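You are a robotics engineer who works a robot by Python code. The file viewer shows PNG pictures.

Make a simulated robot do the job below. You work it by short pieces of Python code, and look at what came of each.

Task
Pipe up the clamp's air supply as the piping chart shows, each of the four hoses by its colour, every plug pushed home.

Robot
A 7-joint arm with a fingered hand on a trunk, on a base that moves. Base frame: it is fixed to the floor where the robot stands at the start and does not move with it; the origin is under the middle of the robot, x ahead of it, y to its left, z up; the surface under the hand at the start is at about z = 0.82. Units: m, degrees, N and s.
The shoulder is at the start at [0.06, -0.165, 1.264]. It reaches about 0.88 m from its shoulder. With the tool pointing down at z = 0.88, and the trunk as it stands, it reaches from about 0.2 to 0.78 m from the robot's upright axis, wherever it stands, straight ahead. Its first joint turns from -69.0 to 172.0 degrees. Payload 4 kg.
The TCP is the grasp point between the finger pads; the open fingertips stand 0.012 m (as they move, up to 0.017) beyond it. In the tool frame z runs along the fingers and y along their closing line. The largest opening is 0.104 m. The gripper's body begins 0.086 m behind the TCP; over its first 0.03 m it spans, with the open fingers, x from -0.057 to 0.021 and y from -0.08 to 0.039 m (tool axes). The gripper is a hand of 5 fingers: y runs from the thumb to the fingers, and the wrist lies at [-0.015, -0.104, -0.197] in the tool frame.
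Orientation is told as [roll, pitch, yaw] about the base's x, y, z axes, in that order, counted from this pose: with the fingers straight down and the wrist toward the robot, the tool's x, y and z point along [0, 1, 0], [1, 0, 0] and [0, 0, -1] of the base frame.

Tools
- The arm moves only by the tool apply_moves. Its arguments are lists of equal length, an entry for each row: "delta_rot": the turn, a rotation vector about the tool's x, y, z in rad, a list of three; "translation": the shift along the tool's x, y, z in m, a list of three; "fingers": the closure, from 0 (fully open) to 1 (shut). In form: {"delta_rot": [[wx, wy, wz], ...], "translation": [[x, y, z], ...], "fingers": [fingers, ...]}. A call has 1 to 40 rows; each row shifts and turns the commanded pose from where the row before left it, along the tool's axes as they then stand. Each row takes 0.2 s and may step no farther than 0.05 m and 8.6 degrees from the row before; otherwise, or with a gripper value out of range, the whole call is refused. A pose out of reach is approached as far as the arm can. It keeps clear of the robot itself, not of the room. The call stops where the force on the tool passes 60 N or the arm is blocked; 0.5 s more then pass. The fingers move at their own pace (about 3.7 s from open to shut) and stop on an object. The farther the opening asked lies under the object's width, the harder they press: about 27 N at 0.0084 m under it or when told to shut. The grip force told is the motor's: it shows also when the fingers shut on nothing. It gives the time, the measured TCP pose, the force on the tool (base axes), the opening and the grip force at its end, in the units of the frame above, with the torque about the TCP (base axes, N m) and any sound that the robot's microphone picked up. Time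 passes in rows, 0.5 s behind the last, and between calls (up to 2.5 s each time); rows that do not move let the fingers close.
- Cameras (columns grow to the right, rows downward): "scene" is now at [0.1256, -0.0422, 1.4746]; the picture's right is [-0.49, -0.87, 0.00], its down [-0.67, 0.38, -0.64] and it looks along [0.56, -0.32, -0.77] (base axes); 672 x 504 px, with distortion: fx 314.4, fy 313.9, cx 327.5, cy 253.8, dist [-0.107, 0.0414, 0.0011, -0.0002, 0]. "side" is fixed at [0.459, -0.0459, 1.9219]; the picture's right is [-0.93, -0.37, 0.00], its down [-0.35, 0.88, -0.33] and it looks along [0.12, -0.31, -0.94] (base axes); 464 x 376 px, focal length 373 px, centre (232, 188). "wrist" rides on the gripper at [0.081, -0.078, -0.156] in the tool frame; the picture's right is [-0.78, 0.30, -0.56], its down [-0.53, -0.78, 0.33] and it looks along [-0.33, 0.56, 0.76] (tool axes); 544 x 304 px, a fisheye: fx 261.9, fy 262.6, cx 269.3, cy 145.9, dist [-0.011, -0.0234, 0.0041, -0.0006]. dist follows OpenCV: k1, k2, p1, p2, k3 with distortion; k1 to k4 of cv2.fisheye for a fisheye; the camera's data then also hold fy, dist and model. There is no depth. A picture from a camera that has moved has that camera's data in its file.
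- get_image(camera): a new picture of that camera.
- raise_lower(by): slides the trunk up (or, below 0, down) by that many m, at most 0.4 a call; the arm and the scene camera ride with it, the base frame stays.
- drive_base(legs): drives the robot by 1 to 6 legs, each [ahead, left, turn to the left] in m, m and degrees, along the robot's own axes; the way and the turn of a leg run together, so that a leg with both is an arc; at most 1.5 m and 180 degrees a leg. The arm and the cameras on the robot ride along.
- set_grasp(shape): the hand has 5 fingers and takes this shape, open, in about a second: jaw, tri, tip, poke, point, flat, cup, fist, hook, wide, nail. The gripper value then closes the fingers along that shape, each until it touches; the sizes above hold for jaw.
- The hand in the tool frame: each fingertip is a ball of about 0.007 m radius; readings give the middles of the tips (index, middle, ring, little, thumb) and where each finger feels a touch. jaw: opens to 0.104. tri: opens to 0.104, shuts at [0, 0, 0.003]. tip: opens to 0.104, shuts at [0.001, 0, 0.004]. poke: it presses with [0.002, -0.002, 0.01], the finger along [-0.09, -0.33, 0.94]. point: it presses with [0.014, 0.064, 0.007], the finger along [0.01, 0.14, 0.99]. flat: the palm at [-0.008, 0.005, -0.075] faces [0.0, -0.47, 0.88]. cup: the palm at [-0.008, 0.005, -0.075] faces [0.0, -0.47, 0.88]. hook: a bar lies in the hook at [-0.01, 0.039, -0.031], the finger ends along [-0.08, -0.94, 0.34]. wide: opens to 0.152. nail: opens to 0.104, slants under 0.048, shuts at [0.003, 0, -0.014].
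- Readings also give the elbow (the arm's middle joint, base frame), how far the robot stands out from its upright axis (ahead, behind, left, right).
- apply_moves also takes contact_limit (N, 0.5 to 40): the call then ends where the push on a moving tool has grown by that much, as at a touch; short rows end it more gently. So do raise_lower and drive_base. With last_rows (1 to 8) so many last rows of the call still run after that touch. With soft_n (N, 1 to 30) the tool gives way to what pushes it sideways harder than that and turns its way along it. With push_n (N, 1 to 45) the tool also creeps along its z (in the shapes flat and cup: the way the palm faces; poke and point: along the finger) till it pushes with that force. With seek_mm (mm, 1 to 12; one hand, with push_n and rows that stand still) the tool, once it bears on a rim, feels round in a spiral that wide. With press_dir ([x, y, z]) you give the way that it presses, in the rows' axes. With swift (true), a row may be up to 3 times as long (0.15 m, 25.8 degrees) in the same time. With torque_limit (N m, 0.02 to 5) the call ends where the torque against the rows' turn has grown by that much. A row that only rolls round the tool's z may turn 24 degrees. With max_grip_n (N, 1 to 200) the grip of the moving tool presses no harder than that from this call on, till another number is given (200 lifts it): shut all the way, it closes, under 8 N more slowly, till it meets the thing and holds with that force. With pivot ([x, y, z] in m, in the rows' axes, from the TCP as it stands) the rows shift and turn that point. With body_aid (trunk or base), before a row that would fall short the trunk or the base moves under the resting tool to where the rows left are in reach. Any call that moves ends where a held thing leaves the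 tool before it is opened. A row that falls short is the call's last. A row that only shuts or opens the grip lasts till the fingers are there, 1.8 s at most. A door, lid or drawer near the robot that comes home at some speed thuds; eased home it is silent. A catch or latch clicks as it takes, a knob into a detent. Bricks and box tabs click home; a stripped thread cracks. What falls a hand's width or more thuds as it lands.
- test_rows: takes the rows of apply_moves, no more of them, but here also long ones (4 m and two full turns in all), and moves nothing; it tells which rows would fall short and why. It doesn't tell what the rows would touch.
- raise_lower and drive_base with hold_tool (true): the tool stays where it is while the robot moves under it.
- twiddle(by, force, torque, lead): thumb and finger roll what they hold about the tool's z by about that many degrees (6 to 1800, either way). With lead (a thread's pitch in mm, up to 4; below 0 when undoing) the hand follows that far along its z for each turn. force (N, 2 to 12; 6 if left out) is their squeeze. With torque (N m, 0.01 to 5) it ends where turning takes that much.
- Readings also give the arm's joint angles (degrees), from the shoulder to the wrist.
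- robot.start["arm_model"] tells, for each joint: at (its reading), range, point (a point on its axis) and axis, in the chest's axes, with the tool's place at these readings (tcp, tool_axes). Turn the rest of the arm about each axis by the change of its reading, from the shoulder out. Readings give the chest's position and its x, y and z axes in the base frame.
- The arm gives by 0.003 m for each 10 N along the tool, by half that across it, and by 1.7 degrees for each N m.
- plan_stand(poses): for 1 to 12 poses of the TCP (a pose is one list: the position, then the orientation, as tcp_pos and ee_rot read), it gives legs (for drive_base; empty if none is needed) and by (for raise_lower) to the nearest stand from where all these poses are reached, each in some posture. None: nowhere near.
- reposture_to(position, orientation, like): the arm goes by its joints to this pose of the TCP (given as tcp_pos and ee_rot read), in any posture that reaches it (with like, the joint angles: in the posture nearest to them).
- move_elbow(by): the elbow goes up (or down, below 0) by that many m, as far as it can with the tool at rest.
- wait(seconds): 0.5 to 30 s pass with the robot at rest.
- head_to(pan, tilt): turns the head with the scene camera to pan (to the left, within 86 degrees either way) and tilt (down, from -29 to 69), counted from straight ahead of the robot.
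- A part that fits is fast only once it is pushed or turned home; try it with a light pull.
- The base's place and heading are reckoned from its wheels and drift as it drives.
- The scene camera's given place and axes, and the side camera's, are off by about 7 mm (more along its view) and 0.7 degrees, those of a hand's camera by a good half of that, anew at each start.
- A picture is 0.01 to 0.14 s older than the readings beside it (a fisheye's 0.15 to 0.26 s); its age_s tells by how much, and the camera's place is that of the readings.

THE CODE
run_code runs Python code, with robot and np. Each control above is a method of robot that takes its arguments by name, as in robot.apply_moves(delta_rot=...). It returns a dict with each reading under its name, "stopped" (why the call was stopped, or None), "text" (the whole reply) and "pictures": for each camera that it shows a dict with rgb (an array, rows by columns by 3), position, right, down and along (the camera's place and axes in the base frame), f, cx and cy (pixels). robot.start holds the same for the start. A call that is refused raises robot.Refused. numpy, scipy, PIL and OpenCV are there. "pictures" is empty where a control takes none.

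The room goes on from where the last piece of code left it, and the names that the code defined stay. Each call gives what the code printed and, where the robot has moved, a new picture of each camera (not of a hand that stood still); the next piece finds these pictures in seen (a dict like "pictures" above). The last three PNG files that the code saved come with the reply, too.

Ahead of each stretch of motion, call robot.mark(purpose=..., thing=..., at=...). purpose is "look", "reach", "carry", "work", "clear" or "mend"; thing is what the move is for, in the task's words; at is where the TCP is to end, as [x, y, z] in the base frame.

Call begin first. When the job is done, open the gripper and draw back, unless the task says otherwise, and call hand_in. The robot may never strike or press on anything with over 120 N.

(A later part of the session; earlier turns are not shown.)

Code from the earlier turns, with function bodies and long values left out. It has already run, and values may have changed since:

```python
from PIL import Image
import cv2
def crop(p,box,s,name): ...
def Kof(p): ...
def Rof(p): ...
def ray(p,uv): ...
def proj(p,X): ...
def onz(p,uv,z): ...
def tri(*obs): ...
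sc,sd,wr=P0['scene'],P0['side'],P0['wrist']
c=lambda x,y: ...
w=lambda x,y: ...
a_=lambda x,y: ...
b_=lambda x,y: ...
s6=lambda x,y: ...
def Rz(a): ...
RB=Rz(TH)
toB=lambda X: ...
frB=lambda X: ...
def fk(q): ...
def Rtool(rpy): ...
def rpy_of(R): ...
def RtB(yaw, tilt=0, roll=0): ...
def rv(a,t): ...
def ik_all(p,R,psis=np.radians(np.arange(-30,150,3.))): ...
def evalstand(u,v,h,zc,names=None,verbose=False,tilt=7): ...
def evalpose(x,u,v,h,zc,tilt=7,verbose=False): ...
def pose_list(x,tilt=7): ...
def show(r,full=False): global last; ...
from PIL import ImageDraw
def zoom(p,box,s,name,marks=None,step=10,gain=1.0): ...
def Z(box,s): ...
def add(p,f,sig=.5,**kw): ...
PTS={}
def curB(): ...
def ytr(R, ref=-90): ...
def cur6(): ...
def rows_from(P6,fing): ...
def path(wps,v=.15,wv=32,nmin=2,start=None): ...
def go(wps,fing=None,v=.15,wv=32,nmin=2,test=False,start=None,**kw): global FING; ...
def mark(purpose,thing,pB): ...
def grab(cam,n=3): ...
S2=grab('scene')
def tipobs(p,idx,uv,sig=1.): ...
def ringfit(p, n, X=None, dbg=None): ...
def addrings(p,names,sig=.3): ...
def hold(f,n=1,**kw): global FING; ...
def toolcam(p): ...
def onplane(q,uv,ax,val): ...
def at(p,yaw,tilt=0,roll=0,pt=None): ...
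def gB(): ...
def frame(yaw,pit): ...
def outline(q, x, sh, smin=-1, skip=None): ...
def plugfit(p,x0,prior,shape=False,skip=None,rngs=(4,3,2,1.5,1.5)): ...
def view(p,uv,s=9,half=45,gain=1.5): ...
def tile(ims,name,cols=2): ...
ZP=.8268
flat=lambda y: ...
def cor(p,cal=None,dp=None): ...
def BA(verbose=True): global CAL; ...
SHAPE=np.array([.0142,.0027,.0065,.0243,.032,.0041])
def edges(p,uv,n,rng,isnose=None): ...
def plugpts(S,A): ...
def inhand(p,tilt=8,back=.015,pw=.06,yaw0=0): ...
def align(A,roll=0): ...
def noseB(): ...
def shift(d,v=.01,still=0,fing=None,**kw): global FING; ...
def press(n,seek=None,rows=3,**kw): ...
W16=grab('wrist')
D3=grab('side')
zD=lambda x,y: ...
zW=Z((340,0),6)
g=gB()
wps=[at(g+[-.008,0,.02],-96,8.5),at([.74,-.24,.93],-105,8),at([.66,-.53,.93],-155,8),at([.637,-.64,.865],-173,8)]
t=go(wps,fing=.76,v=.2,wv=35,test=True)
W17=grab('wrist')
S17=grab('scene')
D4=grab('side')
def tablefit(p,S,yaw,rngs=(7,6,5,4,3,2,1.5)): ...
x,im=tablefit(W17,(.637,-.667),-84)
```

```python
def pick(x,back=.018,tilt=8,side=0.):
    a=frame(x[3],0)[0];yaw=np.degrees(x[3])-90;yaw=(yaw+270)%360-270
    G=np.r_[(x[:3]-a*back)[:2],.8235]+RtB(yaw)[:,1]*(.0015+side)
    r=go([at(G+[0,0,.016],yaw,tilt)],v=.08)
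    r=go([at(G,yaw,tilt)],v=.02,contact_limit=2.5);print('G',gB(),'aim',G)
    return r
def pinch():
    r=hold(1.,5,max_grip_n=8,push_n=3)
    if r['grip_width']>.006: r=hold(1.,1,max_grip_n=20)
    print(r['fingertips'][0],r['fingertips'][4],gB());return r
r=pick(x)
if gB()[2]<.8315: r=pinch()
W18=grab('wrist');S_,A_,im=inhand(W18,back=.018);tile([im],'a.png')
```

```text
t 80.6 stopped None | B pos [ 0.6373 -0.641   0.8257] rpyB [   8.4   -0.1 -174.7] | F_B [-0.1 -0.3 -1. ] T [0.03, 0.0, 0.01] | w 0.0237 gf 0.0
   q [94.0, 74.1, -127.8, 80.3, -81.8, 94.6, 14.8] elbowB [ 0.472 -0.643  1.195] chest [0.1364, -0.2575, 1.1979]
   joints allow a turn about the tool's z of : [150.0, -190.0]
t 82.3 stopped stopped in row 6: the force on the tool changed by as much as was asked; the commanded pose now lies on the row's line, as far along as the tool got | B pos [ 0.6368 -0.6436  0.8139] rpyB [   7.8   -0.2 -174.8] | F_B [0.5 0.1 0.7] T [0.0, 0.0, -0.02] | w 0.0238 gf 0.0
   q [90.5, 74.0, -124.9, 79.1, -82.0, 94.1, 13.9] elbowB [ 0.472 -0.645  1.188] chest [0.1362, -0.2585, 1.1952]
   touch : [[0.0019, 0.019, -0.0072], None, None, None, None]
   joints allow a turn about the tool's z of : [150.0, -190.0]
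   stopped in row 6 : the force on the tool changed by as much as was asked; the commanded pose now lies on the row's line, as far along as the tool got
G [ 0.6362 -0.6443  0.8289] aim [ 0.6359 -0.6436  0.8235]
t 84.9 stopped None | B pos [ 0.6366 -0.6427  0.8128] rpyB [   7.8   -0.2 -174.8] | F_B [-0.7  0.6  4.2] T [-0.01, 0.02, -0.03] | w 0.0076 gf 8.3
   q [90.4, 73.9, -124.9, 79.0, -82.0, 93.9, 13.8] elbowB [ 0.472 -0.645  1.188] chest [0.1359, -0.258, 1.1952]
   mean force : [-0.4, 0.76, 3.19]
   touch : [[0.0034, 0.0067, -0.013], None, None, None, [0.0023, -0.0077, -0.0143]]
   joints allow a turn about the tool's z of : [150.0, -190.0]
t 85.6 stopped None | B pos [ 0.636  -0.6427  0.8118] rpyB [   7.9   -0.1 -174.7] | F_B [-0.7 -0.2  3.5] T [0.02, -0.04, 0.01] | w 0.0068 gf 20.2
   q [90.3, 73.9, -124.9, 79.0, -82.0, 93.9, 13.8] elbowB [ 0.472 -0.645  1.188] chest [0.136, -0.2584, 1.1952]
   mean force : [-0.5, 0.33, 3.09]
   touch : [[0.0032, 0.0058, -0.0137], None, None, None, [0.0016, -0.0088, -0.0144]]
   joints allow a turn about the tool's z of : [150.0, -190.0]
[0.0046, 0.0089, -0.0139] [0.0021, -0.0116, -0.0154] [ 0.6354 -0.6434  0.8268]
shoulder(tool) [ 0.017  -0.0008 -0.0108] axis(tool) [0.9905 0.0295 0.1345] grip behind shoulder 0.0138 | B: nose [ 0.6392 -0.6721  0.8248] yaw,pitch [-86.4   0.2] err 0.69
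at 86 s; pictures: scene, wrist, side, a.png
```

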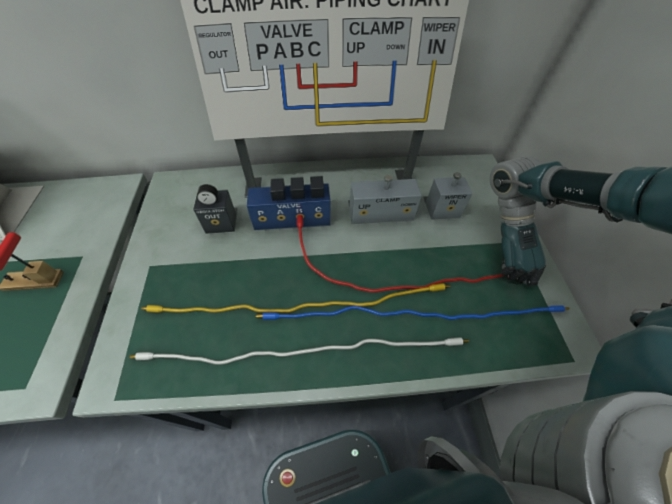

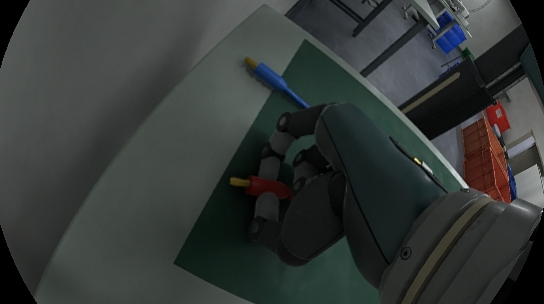

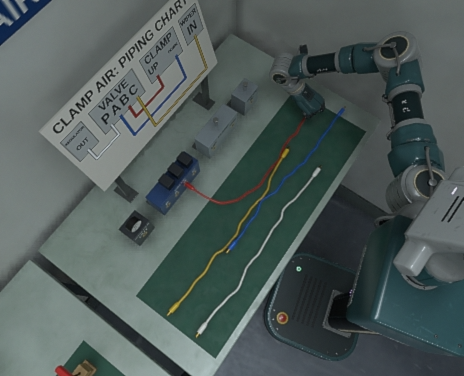

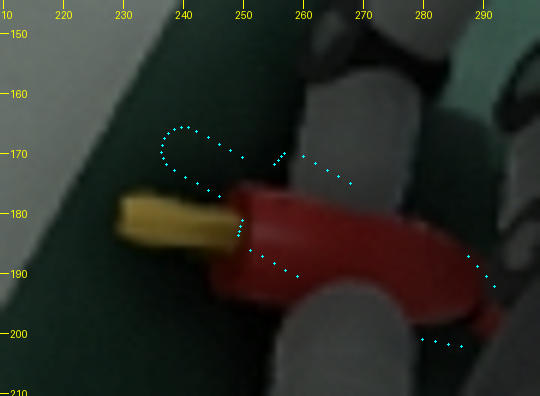

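```python
def nose_px(p):
    f=p['rgb'].astype(float)+4;s=f.sum(-1);m=((f[...,0]-f[...,2])/s>.2)&(f[...,1]/f[...,0]>.62)&(f[...,1]/f[...,0]<1.0)
    return m
def score(p,x,skip):
    uv,n=outline(cor(p),x,SHAPE,skip=skip);E,wt=edges(p,uv,n,1.5);return np.mean(wt*np.exp(-.5*(((uv-E)*n).sum(1)/.6)**2))
def inhand(p,tilt=8,pw=.05,starts=None,quiet=False):
    pB=toB(p['tcp']);R=RB.T@p['Rt'];i,t=p['tips'][0],p['tips'][4];m=i+(t-i)*.49+[0,0,.002];M=pB+R@m;best=None
    for back,yaw0 in starts or [(b,y) for b in(.014,.018,.021) for y in(-18,-9,0,9)]:
        a=R@np.array([np.cos(np.radians(tilt)),np.radians(yaw0),np.sin(np.radians(tilt))]);a/=np.linalg.norm(a);x0=np.r_[M+a*back,np.arctan2(a[1],a[0]),np.arcsin(a[2])]
        vd=toB(cor(p)['position'])-M;vd-=a*(vd@a);vd/=np.linalg.norm(vd)
        def prior(y):
            aa=frame(y[3],y[4])[0];d=M-y[:3];d=d-aa*(d@aa);e=R.T@(aa-a);return np.r_[d/.002,d@vd/.0002,e[1]/.3,e[2]/pw]
        sk=(back-.008,back+.007);x,uv,e=plugfit(p,x0,prior,skip=sk,rngs=(5,4,3,2,1.5));sc_=score(p,x,(.009,.024))
        if best is None or sc_>best[0]:best=(sc_,x,uv,e)
    sc_,x,uv,e=best;aa=frame(x[3],x[4])[0];S=R.T@(x[:3]-pB);A=R.T@aa
    print('shoulder(tool)',S,'axis(tool)',A,'grip behind shoulder',round((x[:3]-M)@aa,4),'| B: nose',x[:3]+aa*SHAPE[0],'yaw,pitch',np.degrees(x[3:5]).round(1),'err',round(e,2),'score',round(sc_,2))
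    return S,A,view(p,uv,6,gain=2)
S_,A_,im=inhand(W18);tile([im,zoom(W18,(215,110,335,270),5,None,gain=2.5)],'a.png')
print(toB(onz(cor(W18),(173,263),.8205)),toB(onz(cor(W17),(160.5,264),.8205)),toB(PTS['matFR']))
```

```text
shoulder(tool) [ 0.0192 -0.007  -0.0091] axis(tool) [ 0.95   -0.2553  0.1797] grip behind shoulder 0.0172 | B: nose [ 0.6495 -0.6731  0.8227] yaw,pitch [-69.9  -2.7] err 0.35 score 0.62
[ 0.7184 -0.678   0.8205] [ 0.7193 -0.6803  0.8205] [ 0.7132 -0.6774  0.8207]
at 86 s; pictures: a.png
```

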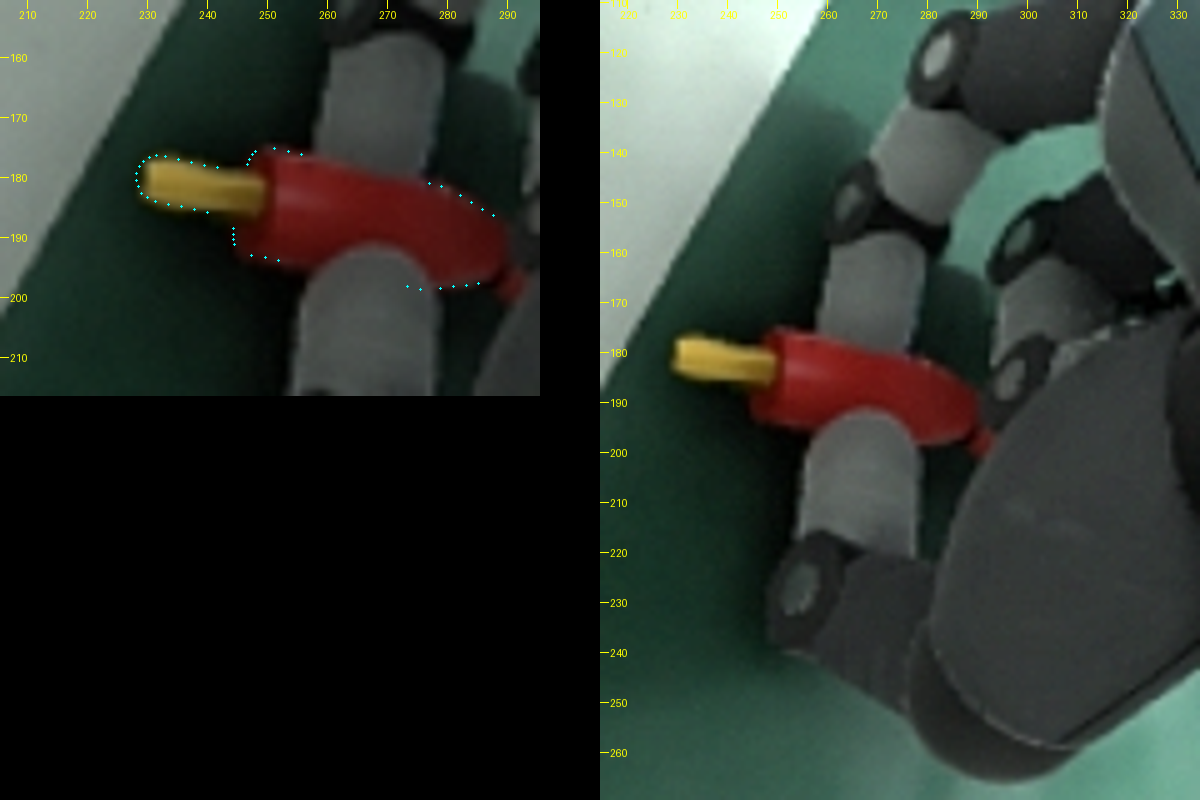

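```python
wps=[at([.639,-.636,.87],-174,8),at([.665,-.57,1.0],-160,8),at([.70,-.42,1.03],-120,8),at([.712,-.338,.96],-95,8),at([.712,-.327,.862],-92,8)]
t=go(wps,v=.15,wv=30,test=True)
if 'every row is in reach' in t:
    mark('carry','red hose plug to clamp port UP',at([.76,-.325,.859],-92,8))
    r=go(wps,v=.15,wv=30,max_grip_n=12);print(r['fingertips'][0],r['fingertips'][4])
    W19=grab('wrist');S_,A_,im=inhand(W19)
    dbg=[];print([ringfit(W19,n,dbg=dbg) for n in ['C','UP','DOWN']])
    tile([im,view(W19,proj(cor(W19),PTS['UP']),7,40,gain=2),Image.fromarray(np.hstack(dbg))],'a.png')
```

```text
27 rows: every row is in reach
fingertips at the last pose, as now bent (base frame): [[0.613, -0.497, 0.862], [0.598, -0.482, 0.903], [0.582, -0.475, 0.908], [0.57, -0.471, 0.911], [0.616, -0.477, 0.863]]
t 91.5 stopped None | B pos [ 0.7137 -0.3274  0.8473] rpyB [  8.3   0.  -92.2] | F_B [-0.6 -0.5 -0.2] T [0.02, -0.04, 0.03] | w 0.0056 gf 11.4
   q [97.8, 36.8, -128.2, 104.9, -103.6, 92.4, -1.3] elbowB [ 0.606 -0.477  1.22 ] chest [0.1381, -0.2548, 1.1947]
   touch : [[0.0048, 0.0051, -0.0132], None, None, None, [0.0044, -0.0082, -0.0135]]
   joints allow a turn about the tool's z of : [190.0, -90.0]
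[0.0059, 0.0084, -0.0129] [0.0046, -0.0136, -0.0148]
shoulder(tool) [ 0.0201 -0.0036 -0.0098] axis(tool) [0.9958 0.007  0.0916] grip behind shoulder 0.015 | B: nose [ 0.7465 -0.3252  0.8607] yaw,pitch [-2.6  3. ] err 0.23 score 0.9
[(array([ 99.7082, 281.2491]), 0.7383061051368713, (np.float64(3.75), np.float64(-3.5))), (array([163.2739, 141.5271]), 0.6839167475700378, (np.float64(3.5), np.float64(0.75))), (array([218.2087,  53.4103]), 0.6246986985206604, (np.float64(9.0), np.float64(5.75)))]
at 94 s; pictures: scene, wrist, side, a.png
```

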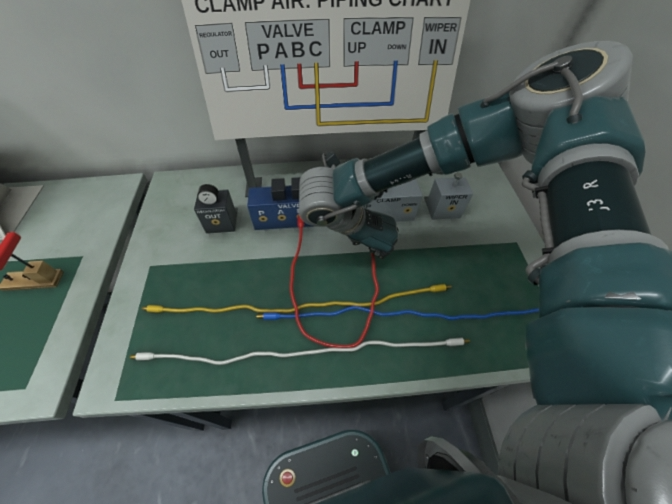

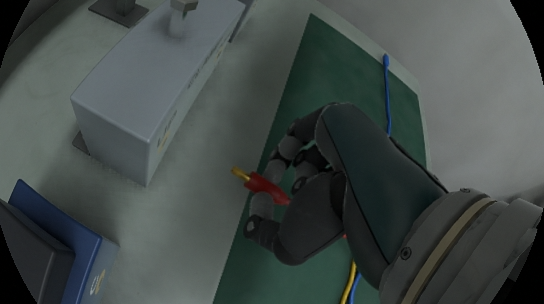

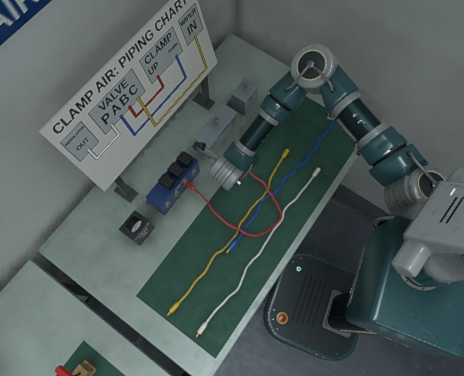

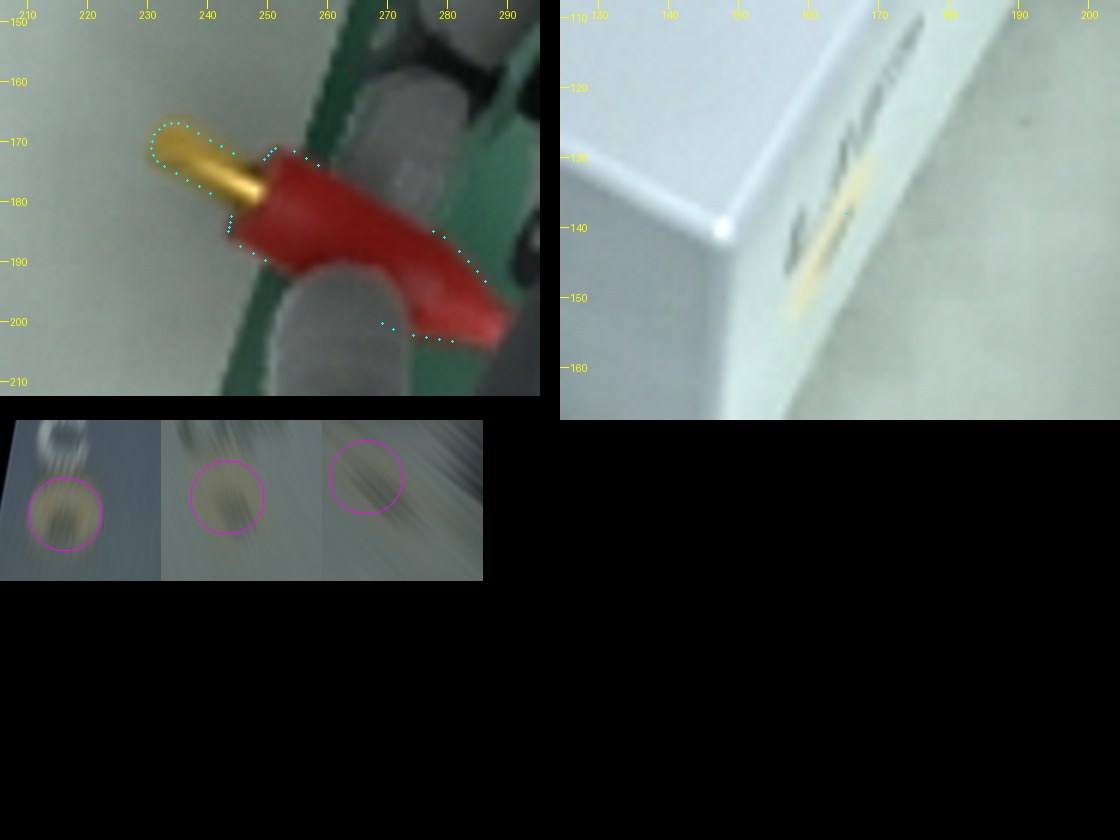

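```python
ZPORT=.8586
def seeport(p,n):
    uv,s,d=ringfit(p,n);X=toB(onz(cor(p),uv,ZPORT));print(n,'seen',X,'score',round(s,2),'vs map',(X-toB(PTS[n])).round(4));return X
port=seeport(W19,'UP')+[0,0,.0005];seeport(W19,'C')
NOSE=S_+A_*SHAPE[0];ori=align(A_);ori=(ori[0],ori[1]+1,0);print(ori)
r=go([at(port+[-.005,0,0],*ori,pt=NOSE)],v=.06);print('nose-port',noseB()-port)
mark('work','red hose plug into clamp port UP',at(port+[.016,0,0],*ori,pt=NOSE))
r=go([at(port+[-.001,0,0],*ori,pt=NOSE),at(port+[.02,0,0],*ori,pt=NOSE)],v=.012,contact_limit=9);print('nose-port',noseB()-port,r['fingertips'][0],r['fingertips'][4])
W20=grab('wrist');tile([zoom(p,(225,145,315,235),6,None,gain=2.2) for p in(W19,W20)],'a.png')
```

```text
UP seen [ 0.7976 -0.3212  0.8586] score 0.68 vs map [0.0001 0.0032 0.    ]
C seen [ 0.797  -0.2186  0.8586] score 0.74 vs map [-0.0005  0.0031  0.0003]
(np.float64(-89.59894317491562), np.float64(6.2537536917369465), 0)
t 98.5 stopped None | B pos [ 0.7592 -0.3238  0.8467] rpyB [  6.3  -0.1 -89.8] | F_B [-0.  -0.8 -0.1] T [0.0, 0.02, 0.0] | w 0.0051 gf 12.2
   q [97.1, 34.6, -127.2, 94.8, -102.8, 90.7, -12.2] elbowB [ 0.609 -0.464  1.218] chest [0.1383, -0.2548, 1.1945]
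   touch : [[0.0049, 0.005, -0.0126], None, None, None, [0.004, -0.0081, -0.0139]]
   joints allow a turn about the tool's z of : [200.0, -130.0]
nose-port [-0.0052  0.001  -0.0002]
t 101.0 stopped stopped in row 8: the force on the tool changed by as much as was asked; the commanded pose now lies on the row's line, as far along as the tool got | B pos [ 0.7655 -0.3252  0.8453] rpyB [  5.8   0.  -89.1] | F_B [-4.6 -0.6 -0.1] T [-0.01, -0.11, 0.01] | w 0.0058 gf 11.6
   q [96.7, 34.4, -127.1, 92.9, -102.7, 90.3, -14.5] elbowB [ 0.615 -0.463  1.216] chest [0.137, -0.2553, 1.1945]
   touch : [[0.0049, 0.004, -0.0129], None, None, None, [0.0022, -0.0085, -0.0141]]
   joints allow a turn about the tool's z of : [200.0, -130.0]
   stopped in row 8 : the force on the tool changed by as much as was asked; the commanded pose now lies on the row's line, as far along as the tool got
nose-port [ 0.0012 -0.     -0.0018] [0.0049, 0.0094, -0.0135] [0.0031, -0.013, -0.0146]
at 101 s; pictures: scene, wrist, side, a.png
```

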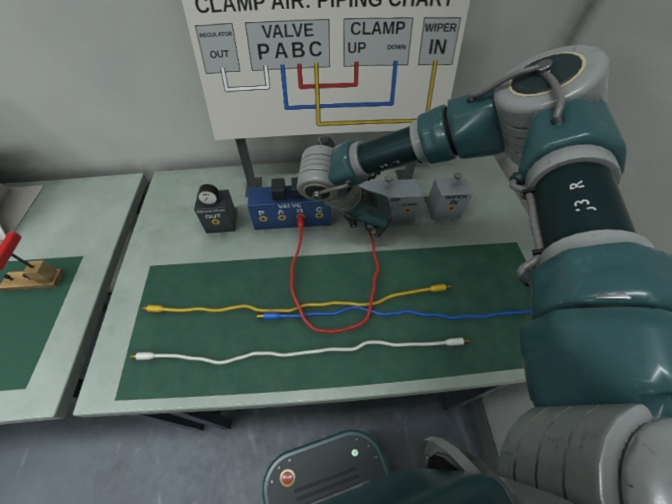

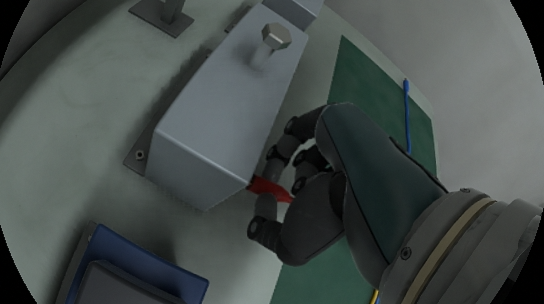

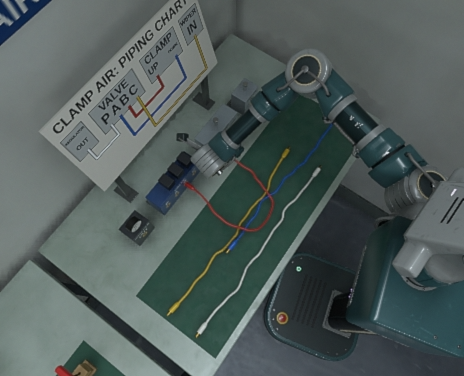

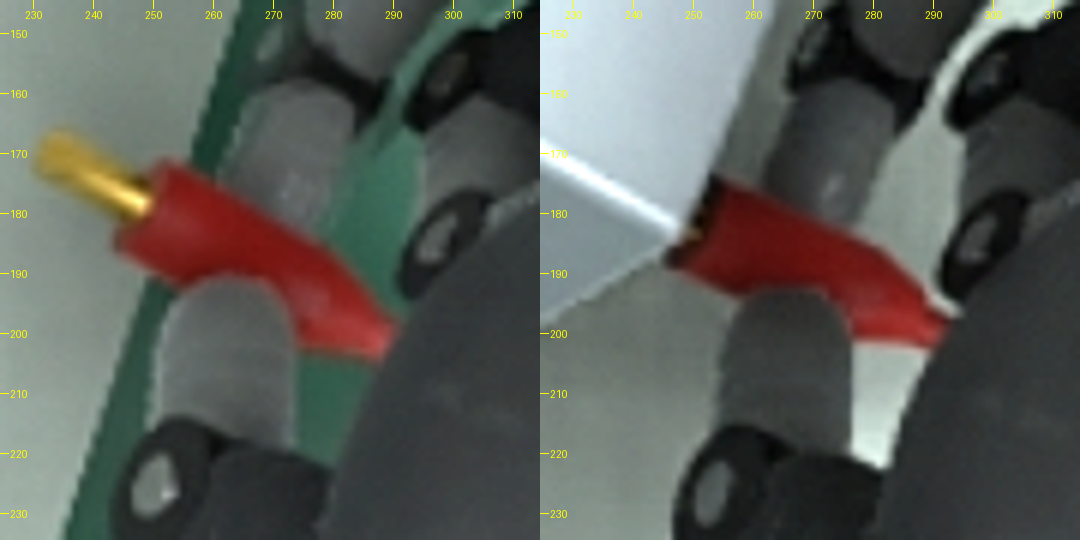

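```python
r=press(13,seek=4,max_grip_n=16)
W21=grab('wrist');tile([zoom(p,(225,145,315,235),6,None,gain=2.2) for p in(W20,W21)],'a.png')
if 'the tool went since the first touch' in r: print(toB(r['the tool went since the first touch']))
```

```text
t 105.4 stopped stopped in row 3: it sank and bears again, or is held from two sides; the commanded pose is now the measured one | B pos [ 0.7754 -0.3237  0.8465] rpyB [  6.8  -0.5 -89.2] | F_B [-5.3 -1.2  0.7] T [-0.03, -0.1, 0.02] | w 0.0061 gf 16.8
   q [96.4, 33.5, -127.0, 91.2, -103.5, 90.3, -14.7] elbowB [ 0.612 -0.457  1.216] chest [0.1373, -0.2552, 1.1945]
   mean force : [-5.22, 1.26, 0.11]
   touch : [[0.0022, 0.0049, -0.0121], None, None, None, [0.0035, -0.0082, -0.0145]]
   joints allow a turn about the tool's z of : [200.0, -130.0]
   the tool went since the first touch : [0.0061, -0.0012, -0.0003]
   stopped in row 3 : it sank and bears again, or is held from two sides; the commanded pose is now the measured one
   nose-port [ 0.0108  0.0015 -0.0001] tips [0.0038, 0.0094, -0.0142] [0.0031, -0.013, -0.0146]
[ 0.0062  0.0003 -0.0003]
at 105 s; pictures: scene, wrist, side, a.png
```

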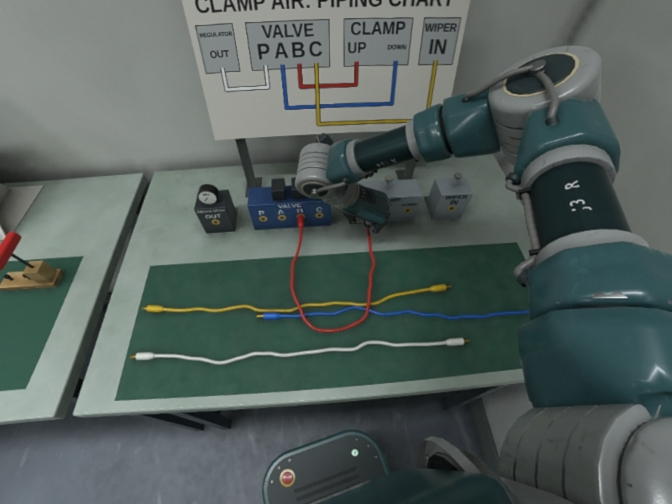

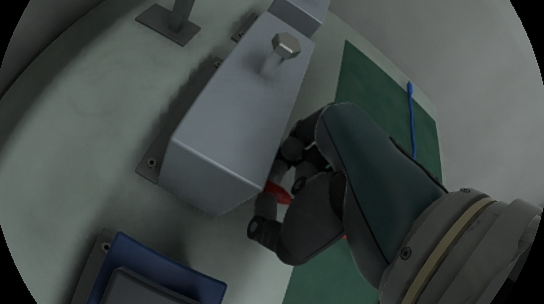

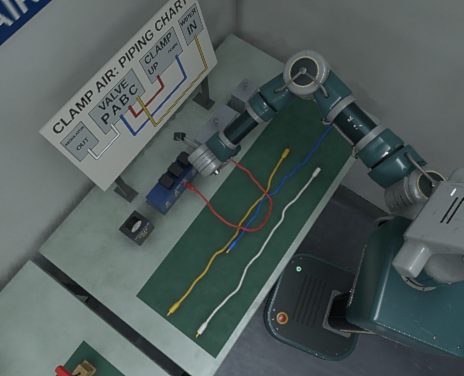

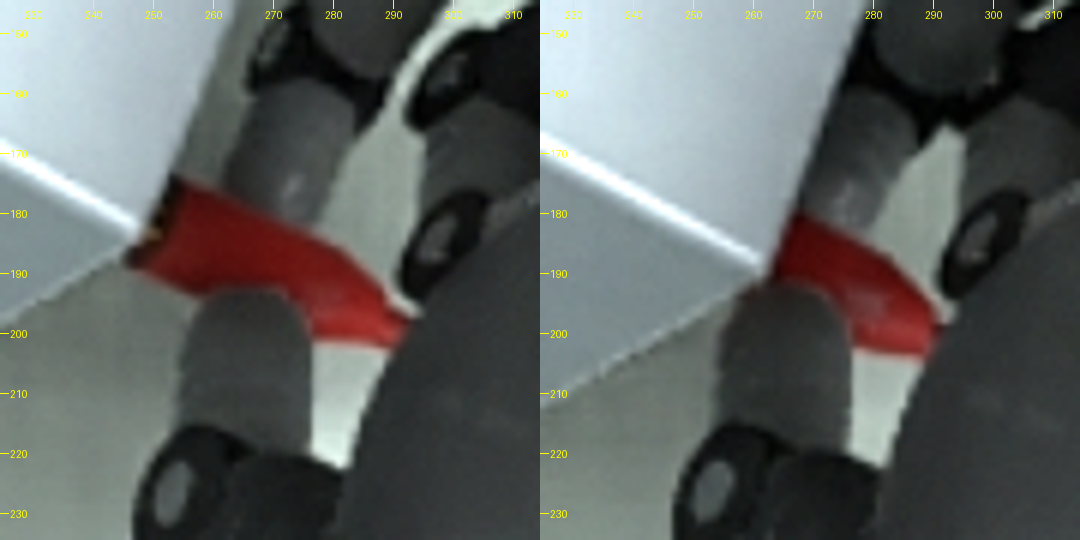

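```python
r=shift([.014,0,0],v=.012,contact_limit=18,max_grip_n=20)
W22=grab('wrist');tile([zoom(p,(225,145,315,235),6,None,gain=2.2) for p in(W21,W22)],'a.png')
```

```text
t 107.4 stopped None | B pos [ 0.7836 -0.3247  0.8472] rpyB [  7.   -0.5 -89.4] | F_B [-17.5  -0.1   5.1] T [-0.03, -0.25, -0.03] | w 0.0058 gf 20.1
   q [95.9, 32.8, -126.8, 88.4, -103.2, 89.8, -16.7] elbowB [ 0.616 -0.455  1.214] chest [0.1347, -0.254, 1.1955]
   touch : [[0.0035, 0.0055, -0.0135], None, None, None, [0.0002, -0.0073, -0.0151]]
   joints allow a turn about the tool's z of : [210.0, -130.0]
   heard : snap
   nose-port [0.019  0.0005 0.0007] tips [0.0038, 0.0094, -0.0142] [-0.0002, -0.0117, -0.0157]
at 107 s; pictures: scene, wrist, side, a.png
```

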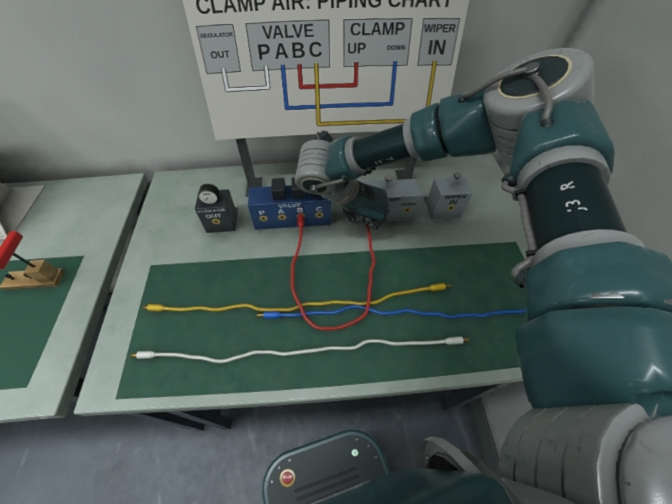

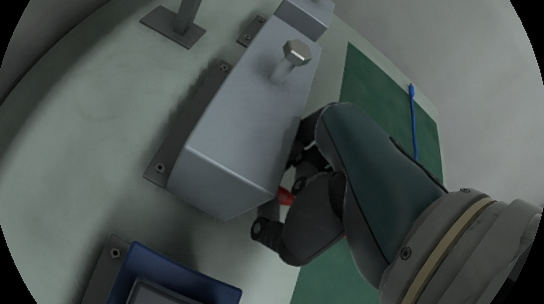

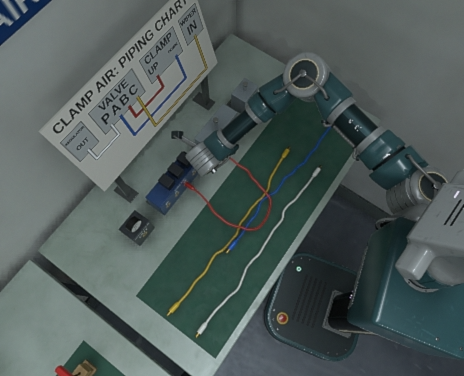

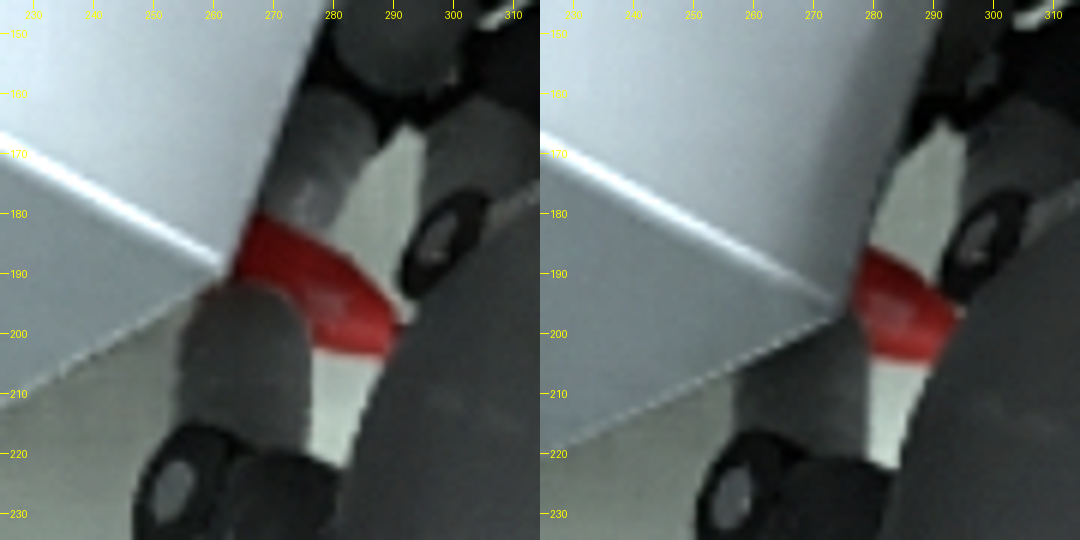

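```python
r=shift([-.012,0,0],v=.02,still=3)
S23=grab('scene');D5=grab('side')
def topview(p,ur=(.42,.84),vr=(.25,-.76),s=1400,z=.8245,gain=1.4):
    us=np.arange(ur[1],ur[0],-1/s);vs=np.arange(vr[0],vr[1],-1/s);V,U=np.meshgrid(vs,us)
    Vs,Us=V[::1,::1],U[::1,::1]
    uv=proj(cor(p),frB(np.c_[Us.ravel(),Vs.ravel(),np.full(Us.size,z)])).reshape(*Us.shape,2).astype(np.float32)
    im=Image.fromarray(np.clip(cv2.remap(p['rgb'],uv[...,0],uv[...,1],cv2.INTER_CUBIC)*gain,0,255).astype(np.uint8));d=ImageDraw.Draw(im)
    st=.05 if s<2500 else .02
    for v in np.arange(-.8,.3,st):
        X=(vr[0]-v)*s;d.line([X,0,X,8],fill='yellow');d.text((X-12,9),'%.2f'%v,fill='yellow')
    for u in np.arange(.4,.9,st):
        Y=(ur[1]-u)*s;d.line([0,Y,8,Y],fill='yellow');d.text((10,Y-5),'%.2f'%u,fill='yellow')
    return im
topview(S23).save('a.png')
```

```text
t 109.3 stopped None | B pos [ 0.7806 -0.3243  0.8462] rpyB [  7.   -0.6 -89.2] | F_B [4.7 0.1 1.2] T [-0.01, 0.07, 0.01] | w 0.0056 gf 20.0
   q [96.3, 33.5, -126.8, 90.5, -103.6, 90.3, -15.3] elbowB [ 0.612 -0.458  1.218] chest [0.1394, -0.2561, 1.1946]
   mean force : [3.14, -0.68, 1.58]
   touch : [[0.0039, 0.0047, -0.013], None, None, None, [0.0023, -0.0082, -0.0153]]
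   joints allow a turn about the tool's z of : [200.0, -130.0]
   nose-port [ 0.0159  0.001  -0.0003] tips [0.0038, 0.0094, -0.0142] [0.0029, -0.0113, -0.0144]
at 109 s; pictures: scene, wrist, side, a.png
```

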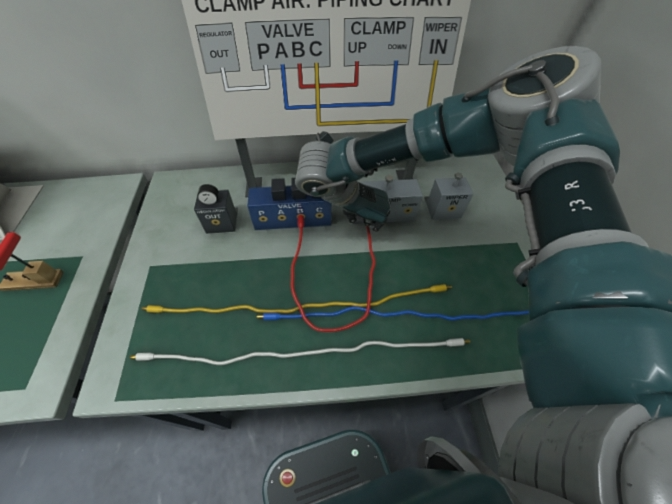

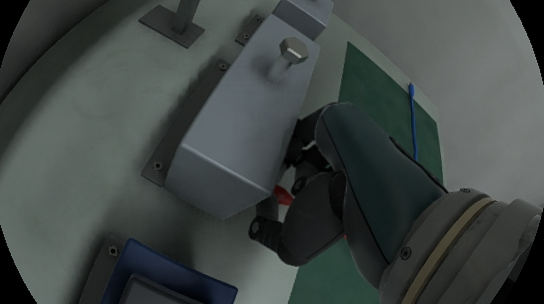

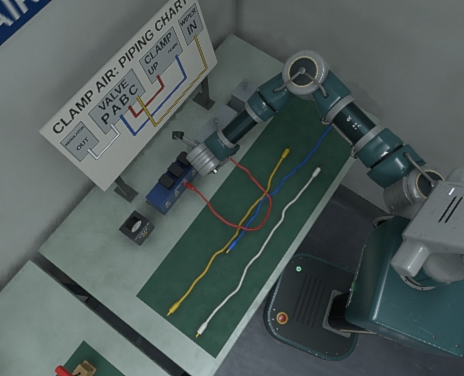

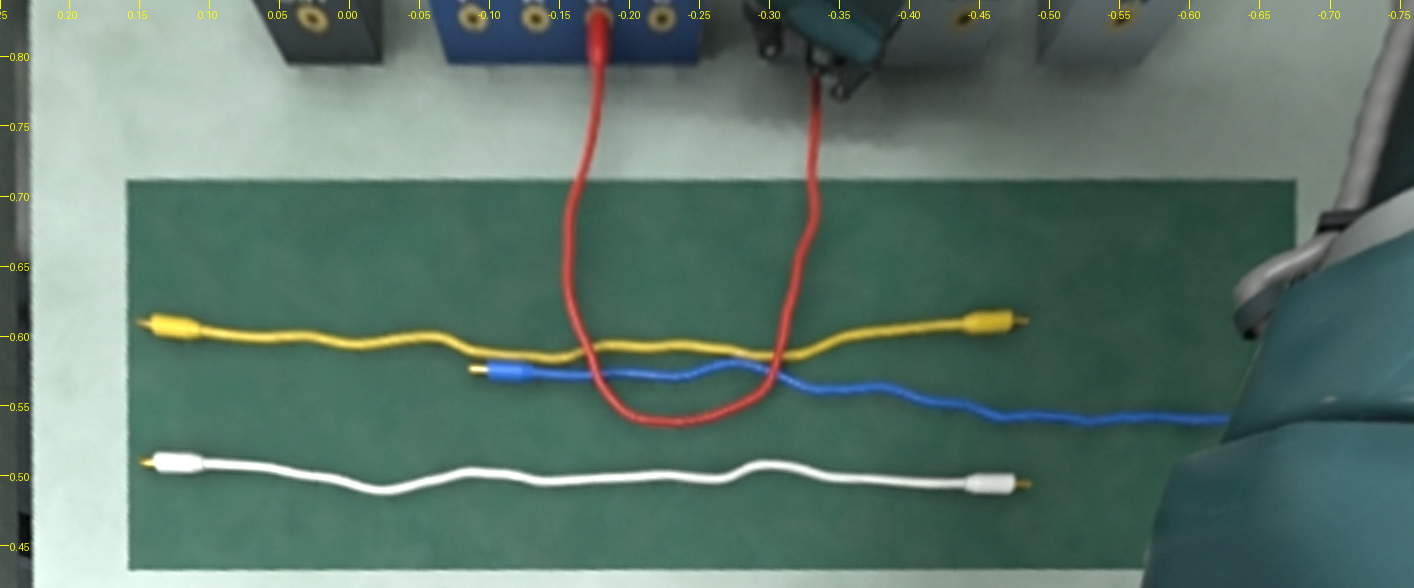

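```python
g=gB()
wps=[at(g+[-.008,0,.02],-89,7),at([.74,-.345,.91],-100,8),at([.65,-.42,.90],-155,8),at([.612,-.45,.87],-178,8)]
t=go(wps,fing=.77,v=.2,wv=35,test=True)
if 'every row is in reach' in t:
    mark('clear','red hose plug in clamp port UP',wps[1])
    r=hold(.77,1)
    mark('reach','yellow hose, right plug',at([.612,-.454,.827],-178,8))
    r=go(wps,v=.2,wv=35)
    W24=grab('wrist');S24=grab('scene')
    def tablefit(p,S,yaw):
        best=None
        for du in(-.004,0,.004):
            for dv in(-.004,0,.004):
                x,uv,e=plugfit(p,[S[0]+du,S[1]+dv,ZP,np.radians(yaw),0],flat,rngs=(6,4,3,2,1.5));s=score(p,x,None)
                if best is None or s>best[0]:best=(s,x,uv,e)
        s,x,uv,e=best;print('shoulder',x[:3],'dir',np.degrees(x[3]).round(1),'err',round(e,2),'score',round(s,2));return x,view(p,uv,7)
    x,im=tablefit(W24,(.614,-.472),-88)
    tile([im,zoom(S24,(280,190,400,260),6,None,gain=1.5)],'a.png')
```

```text
17 rows: every row is in reach
fingertips at the last pose, as now bent (base frame): [[0.475, -0.584, 0.869], [0.49, -0.568, 0.911], [0.496, -0.551, 0.916], [0.5, -0.54, 0.919], [0.496, -0.586, 0.87]]
t 111.7 stopped None | B pos [ 0.781  -0.3246  0.8465] rpyB [  6.9  -0.6 -89.2] | F_B [0.4 0.5 0.1] T [0.02, -0.01, 0.0] | w 0.0248 gf 0.1
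   q [96.3, 33.4, -126.7, 90.1, -103.5, 90.3, -15.6] elbowB [ 0.612 -0.458  1.218] chest [0.1382, -0.2552, 1.195]
   mean force : [0.63, 0.2, 0.42]
   joints allow a turn about the tool's z of : [200.0, -130.0]
t 115.5 stopped None | B pos [ 0.6102 -0.4492  0.8544] rpyB [   8.     0.1 -178.2] | F_B [ 0.1 -0.6 -0.7] T [0.02, 0.02, -0.01] | w 0.0248 gf 0.0
   q [94.9, 63.8, -123.3, 101.3, -71.2, 91.9, 47.0] elbowB [ 0.517 -0.609  1.203] chest [0.1369, -0.256, 1.2011]
   joints allow a turn about the tool's z of : [130.0, -220.0]
shoulder [ 0.6125 -0.4699  0.8268] dir -88.4 err 0.15 score 0.81
at 115 s; pictures: scene, wrist, side, a.png
```

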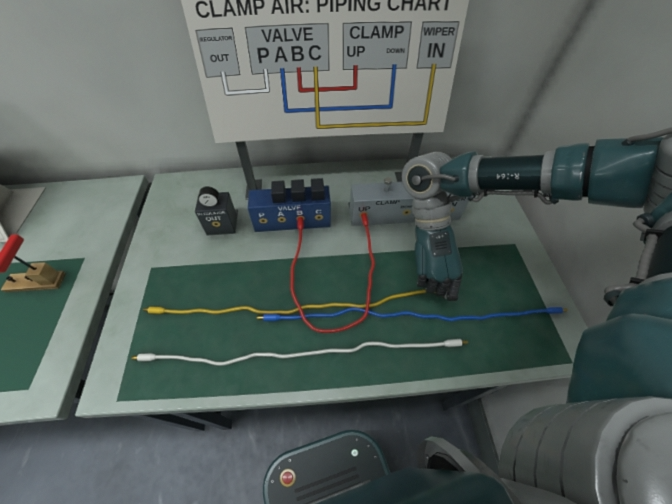

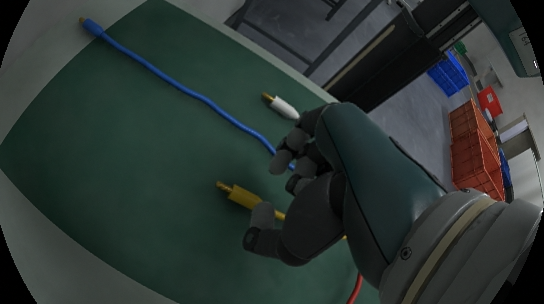

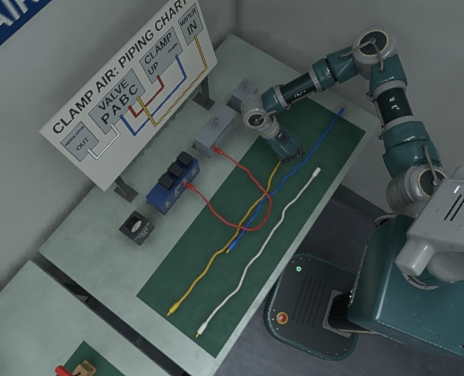

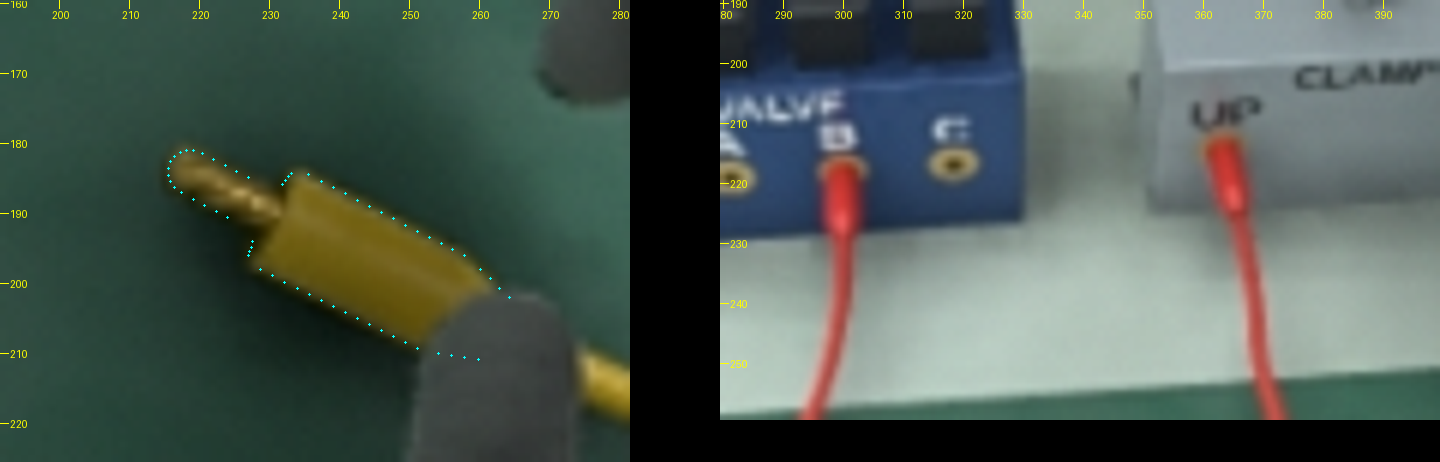

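```python
def pinch():
    r=hold(1.,5,max_grip_n=8,push_n=3)
    print(r['fingertips'][0],r['fingertips'][4],gB());return r
def look(n,others=()):
    global S_,A_,WL
    WL=grab('wrist');S_,A_,im=inhand(WL)
    dbg=[];[ringfit(WL,k,dbg=dbg) for k in (n,*others)];X=seeport(WL,n);[seeport(WL,k) for k in others]
    tile([im,view(WL,proj(cor(WL),frB(X)),6,45,gain=2),Image.fromarray(np.vstack(dbg))],'a.png',3);return X
r=pick(x)
if gB()[2]<.8315:
    r=pinch()
    W25=grab('wrist');S_,A_,im=inhand(W25);im.save('b.png')
    if r['grip_width']>.0062:
        wps=[at([.618,-.458,.855],-174,8),at([.67,-.50,.868],-130,8),at([.712,-.532,.862],-92,8)]
        t=go(wps,v=.12,wv=30,test=True)
        if 'every row is in reach' in t:
            mark('carry','yellow hose plug to wiper port IN',at([.76,-.532,.859],-92,8))
            r=go(wps,v=.12,wv=30,max_grip_n=14);print(r['fingertips'][0],r['fingertips'][4])
            X=look('IN',['DOWN'])
```

```text
t 116.7 stopped None | B pos [ 0.6113 -0.4515  0.8238] rpyB [   7.9    0.1 -178.1] | F_B [ 0.6 -0.4 -0.7] T [-0.01, 0.0, 0.0] | w 0.0248 gf 0.1
   q [91.7, 61.6, -125.0, 98.3, -72.0, 87.7, 45.1] elbowB [ 0.531 -0.601  1.2  ] chest [0.1372, -0.2556, 1.204]
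   joints allow a turn about the tool's z of : [130.0, -150.0]
t 118.3 stopped stopped in row 6: the force on the tool changed by as much as was asked; the commanded pose now lies on the row's line, as far along as the tool got | B pos [ 0.6116 -0.4508  0.8128] rpyB [   7.9    0.  -178.6] | F_B [ 1.6 -1.2  1.6] T [0.03, -0.04, 0.04] | w 0.0245 gf 0.0
   q [90.0, 60.9, -124.9, 96.9, -72.0, 86.4, 44.7] elbowB [ 0.534 -0.597  1.192] chest [0.1373, -0.2554, 1.204]
   touch : [None, None, None, None, [-0.0021, -0.0212, -0.0074]]
   joints allow a turn about the tool's z of : [130.0, -150.0]
   stopped in row 6 : the force on the tool changed by as much as was asked; the commanded pose now lies on the row's line, as far along as the tool got
G [ 0.6109 -0.4514  0.8278] aim [ 0.6105 -0.452   0.8235]
t 120.6 stopped None | B pos [ 0.6114 -0.4522  0.8124] rpyB [   7.9   -0.1 -178.6] | F_B [0.  0.3 2.7] T [-0.02, -0.02, -0.02] | w 0.0081 gf 8.1
   q [89.8, 60.9, -124.9, 96.7, -72.0, 86.4, 44.6] elbowB [ 0.533 -0.598  1.192] chest [0.1371, -0.2552, 1.2039]
   mean force : [-0.26, 0.07, 2.75]
   touch : [[0.0034, 0.007, -0.0126], None, None, None, [0.0026, -0.0073, -0.0154]]
   joints allow a turn about the tool's z of : [130.0, -150.0]
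[0.0037, 0.0101, -0.0138] [0.0032, -0.0127, -0.0157] [ 0.6108 -0.4528  0.8274]
shoulder(tool) [ 0.0177 -0.0035 -0.01  ] axis(tool) [ 0.9888 -0.0477  0.1416] grip behind shoulder 0.0146 | B: nose [ 0.6163 -0.4824  0.8246] yaw,pitch [-85.9  -0.3] err 0.25 score 0.87
19 rows: every row is in reach
fingertips at the last pose, as now bent (base frame): [[0.562, -0.696, 0.86], [0.549, -0.679, 0.902], [0.532, -0.672, 0.907], [0.52, -0.667, 0.91], [0.567, -0.674, 0.862]]
t 124.7 stopped None | B pos [ 0.7125 -0.5307  0.845 ] rpyB [  7.9  -0.1 -91.9] | F_B [-0.2  0.1 -0.4] T [0.0, -0.01, -0.01] | w 0.0063 gf 13.7
   q [95.6, 70.3, -125.8, 108.5, -124.4, 89.6, -24.7] elbowB [ 0.488 -0.632  1.2  ] chest [0.137, -0.2571, 1.199]
   touch : [[0.0035, 0.0054, -0.0132], None, None, None, [0.0023, -0.0074, -0.0142]]
   joints allow a turn about the tool's z of : [220.0, -110.0]
[0.0039, 0.0085, -0.0139] [0.002, -0.0136, -0.0155]
shoulder(tool) [ 0.0167 -0.0028 -0.0115] axis(tool) [ 0.9952 -0.0446  0.0875] grip behind shoulder 0.0138 | B: nose [ 0.7417 -0.5281  0.8594] yaw,pitch [0.7 2.9] err 0.12 score 0.94
IN seen [ 0.797  -0.5269  0.8586] score 0.69 vs map [-0.0005  0.0055  0.0002]
DOWN seen [ 0.7963 -0.4207  0.8586] score 0.7 vs map [-0.0011  0.0045  0.    ]
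at 127 s; pictures: scene, wrist, side, b.png, a.png
```

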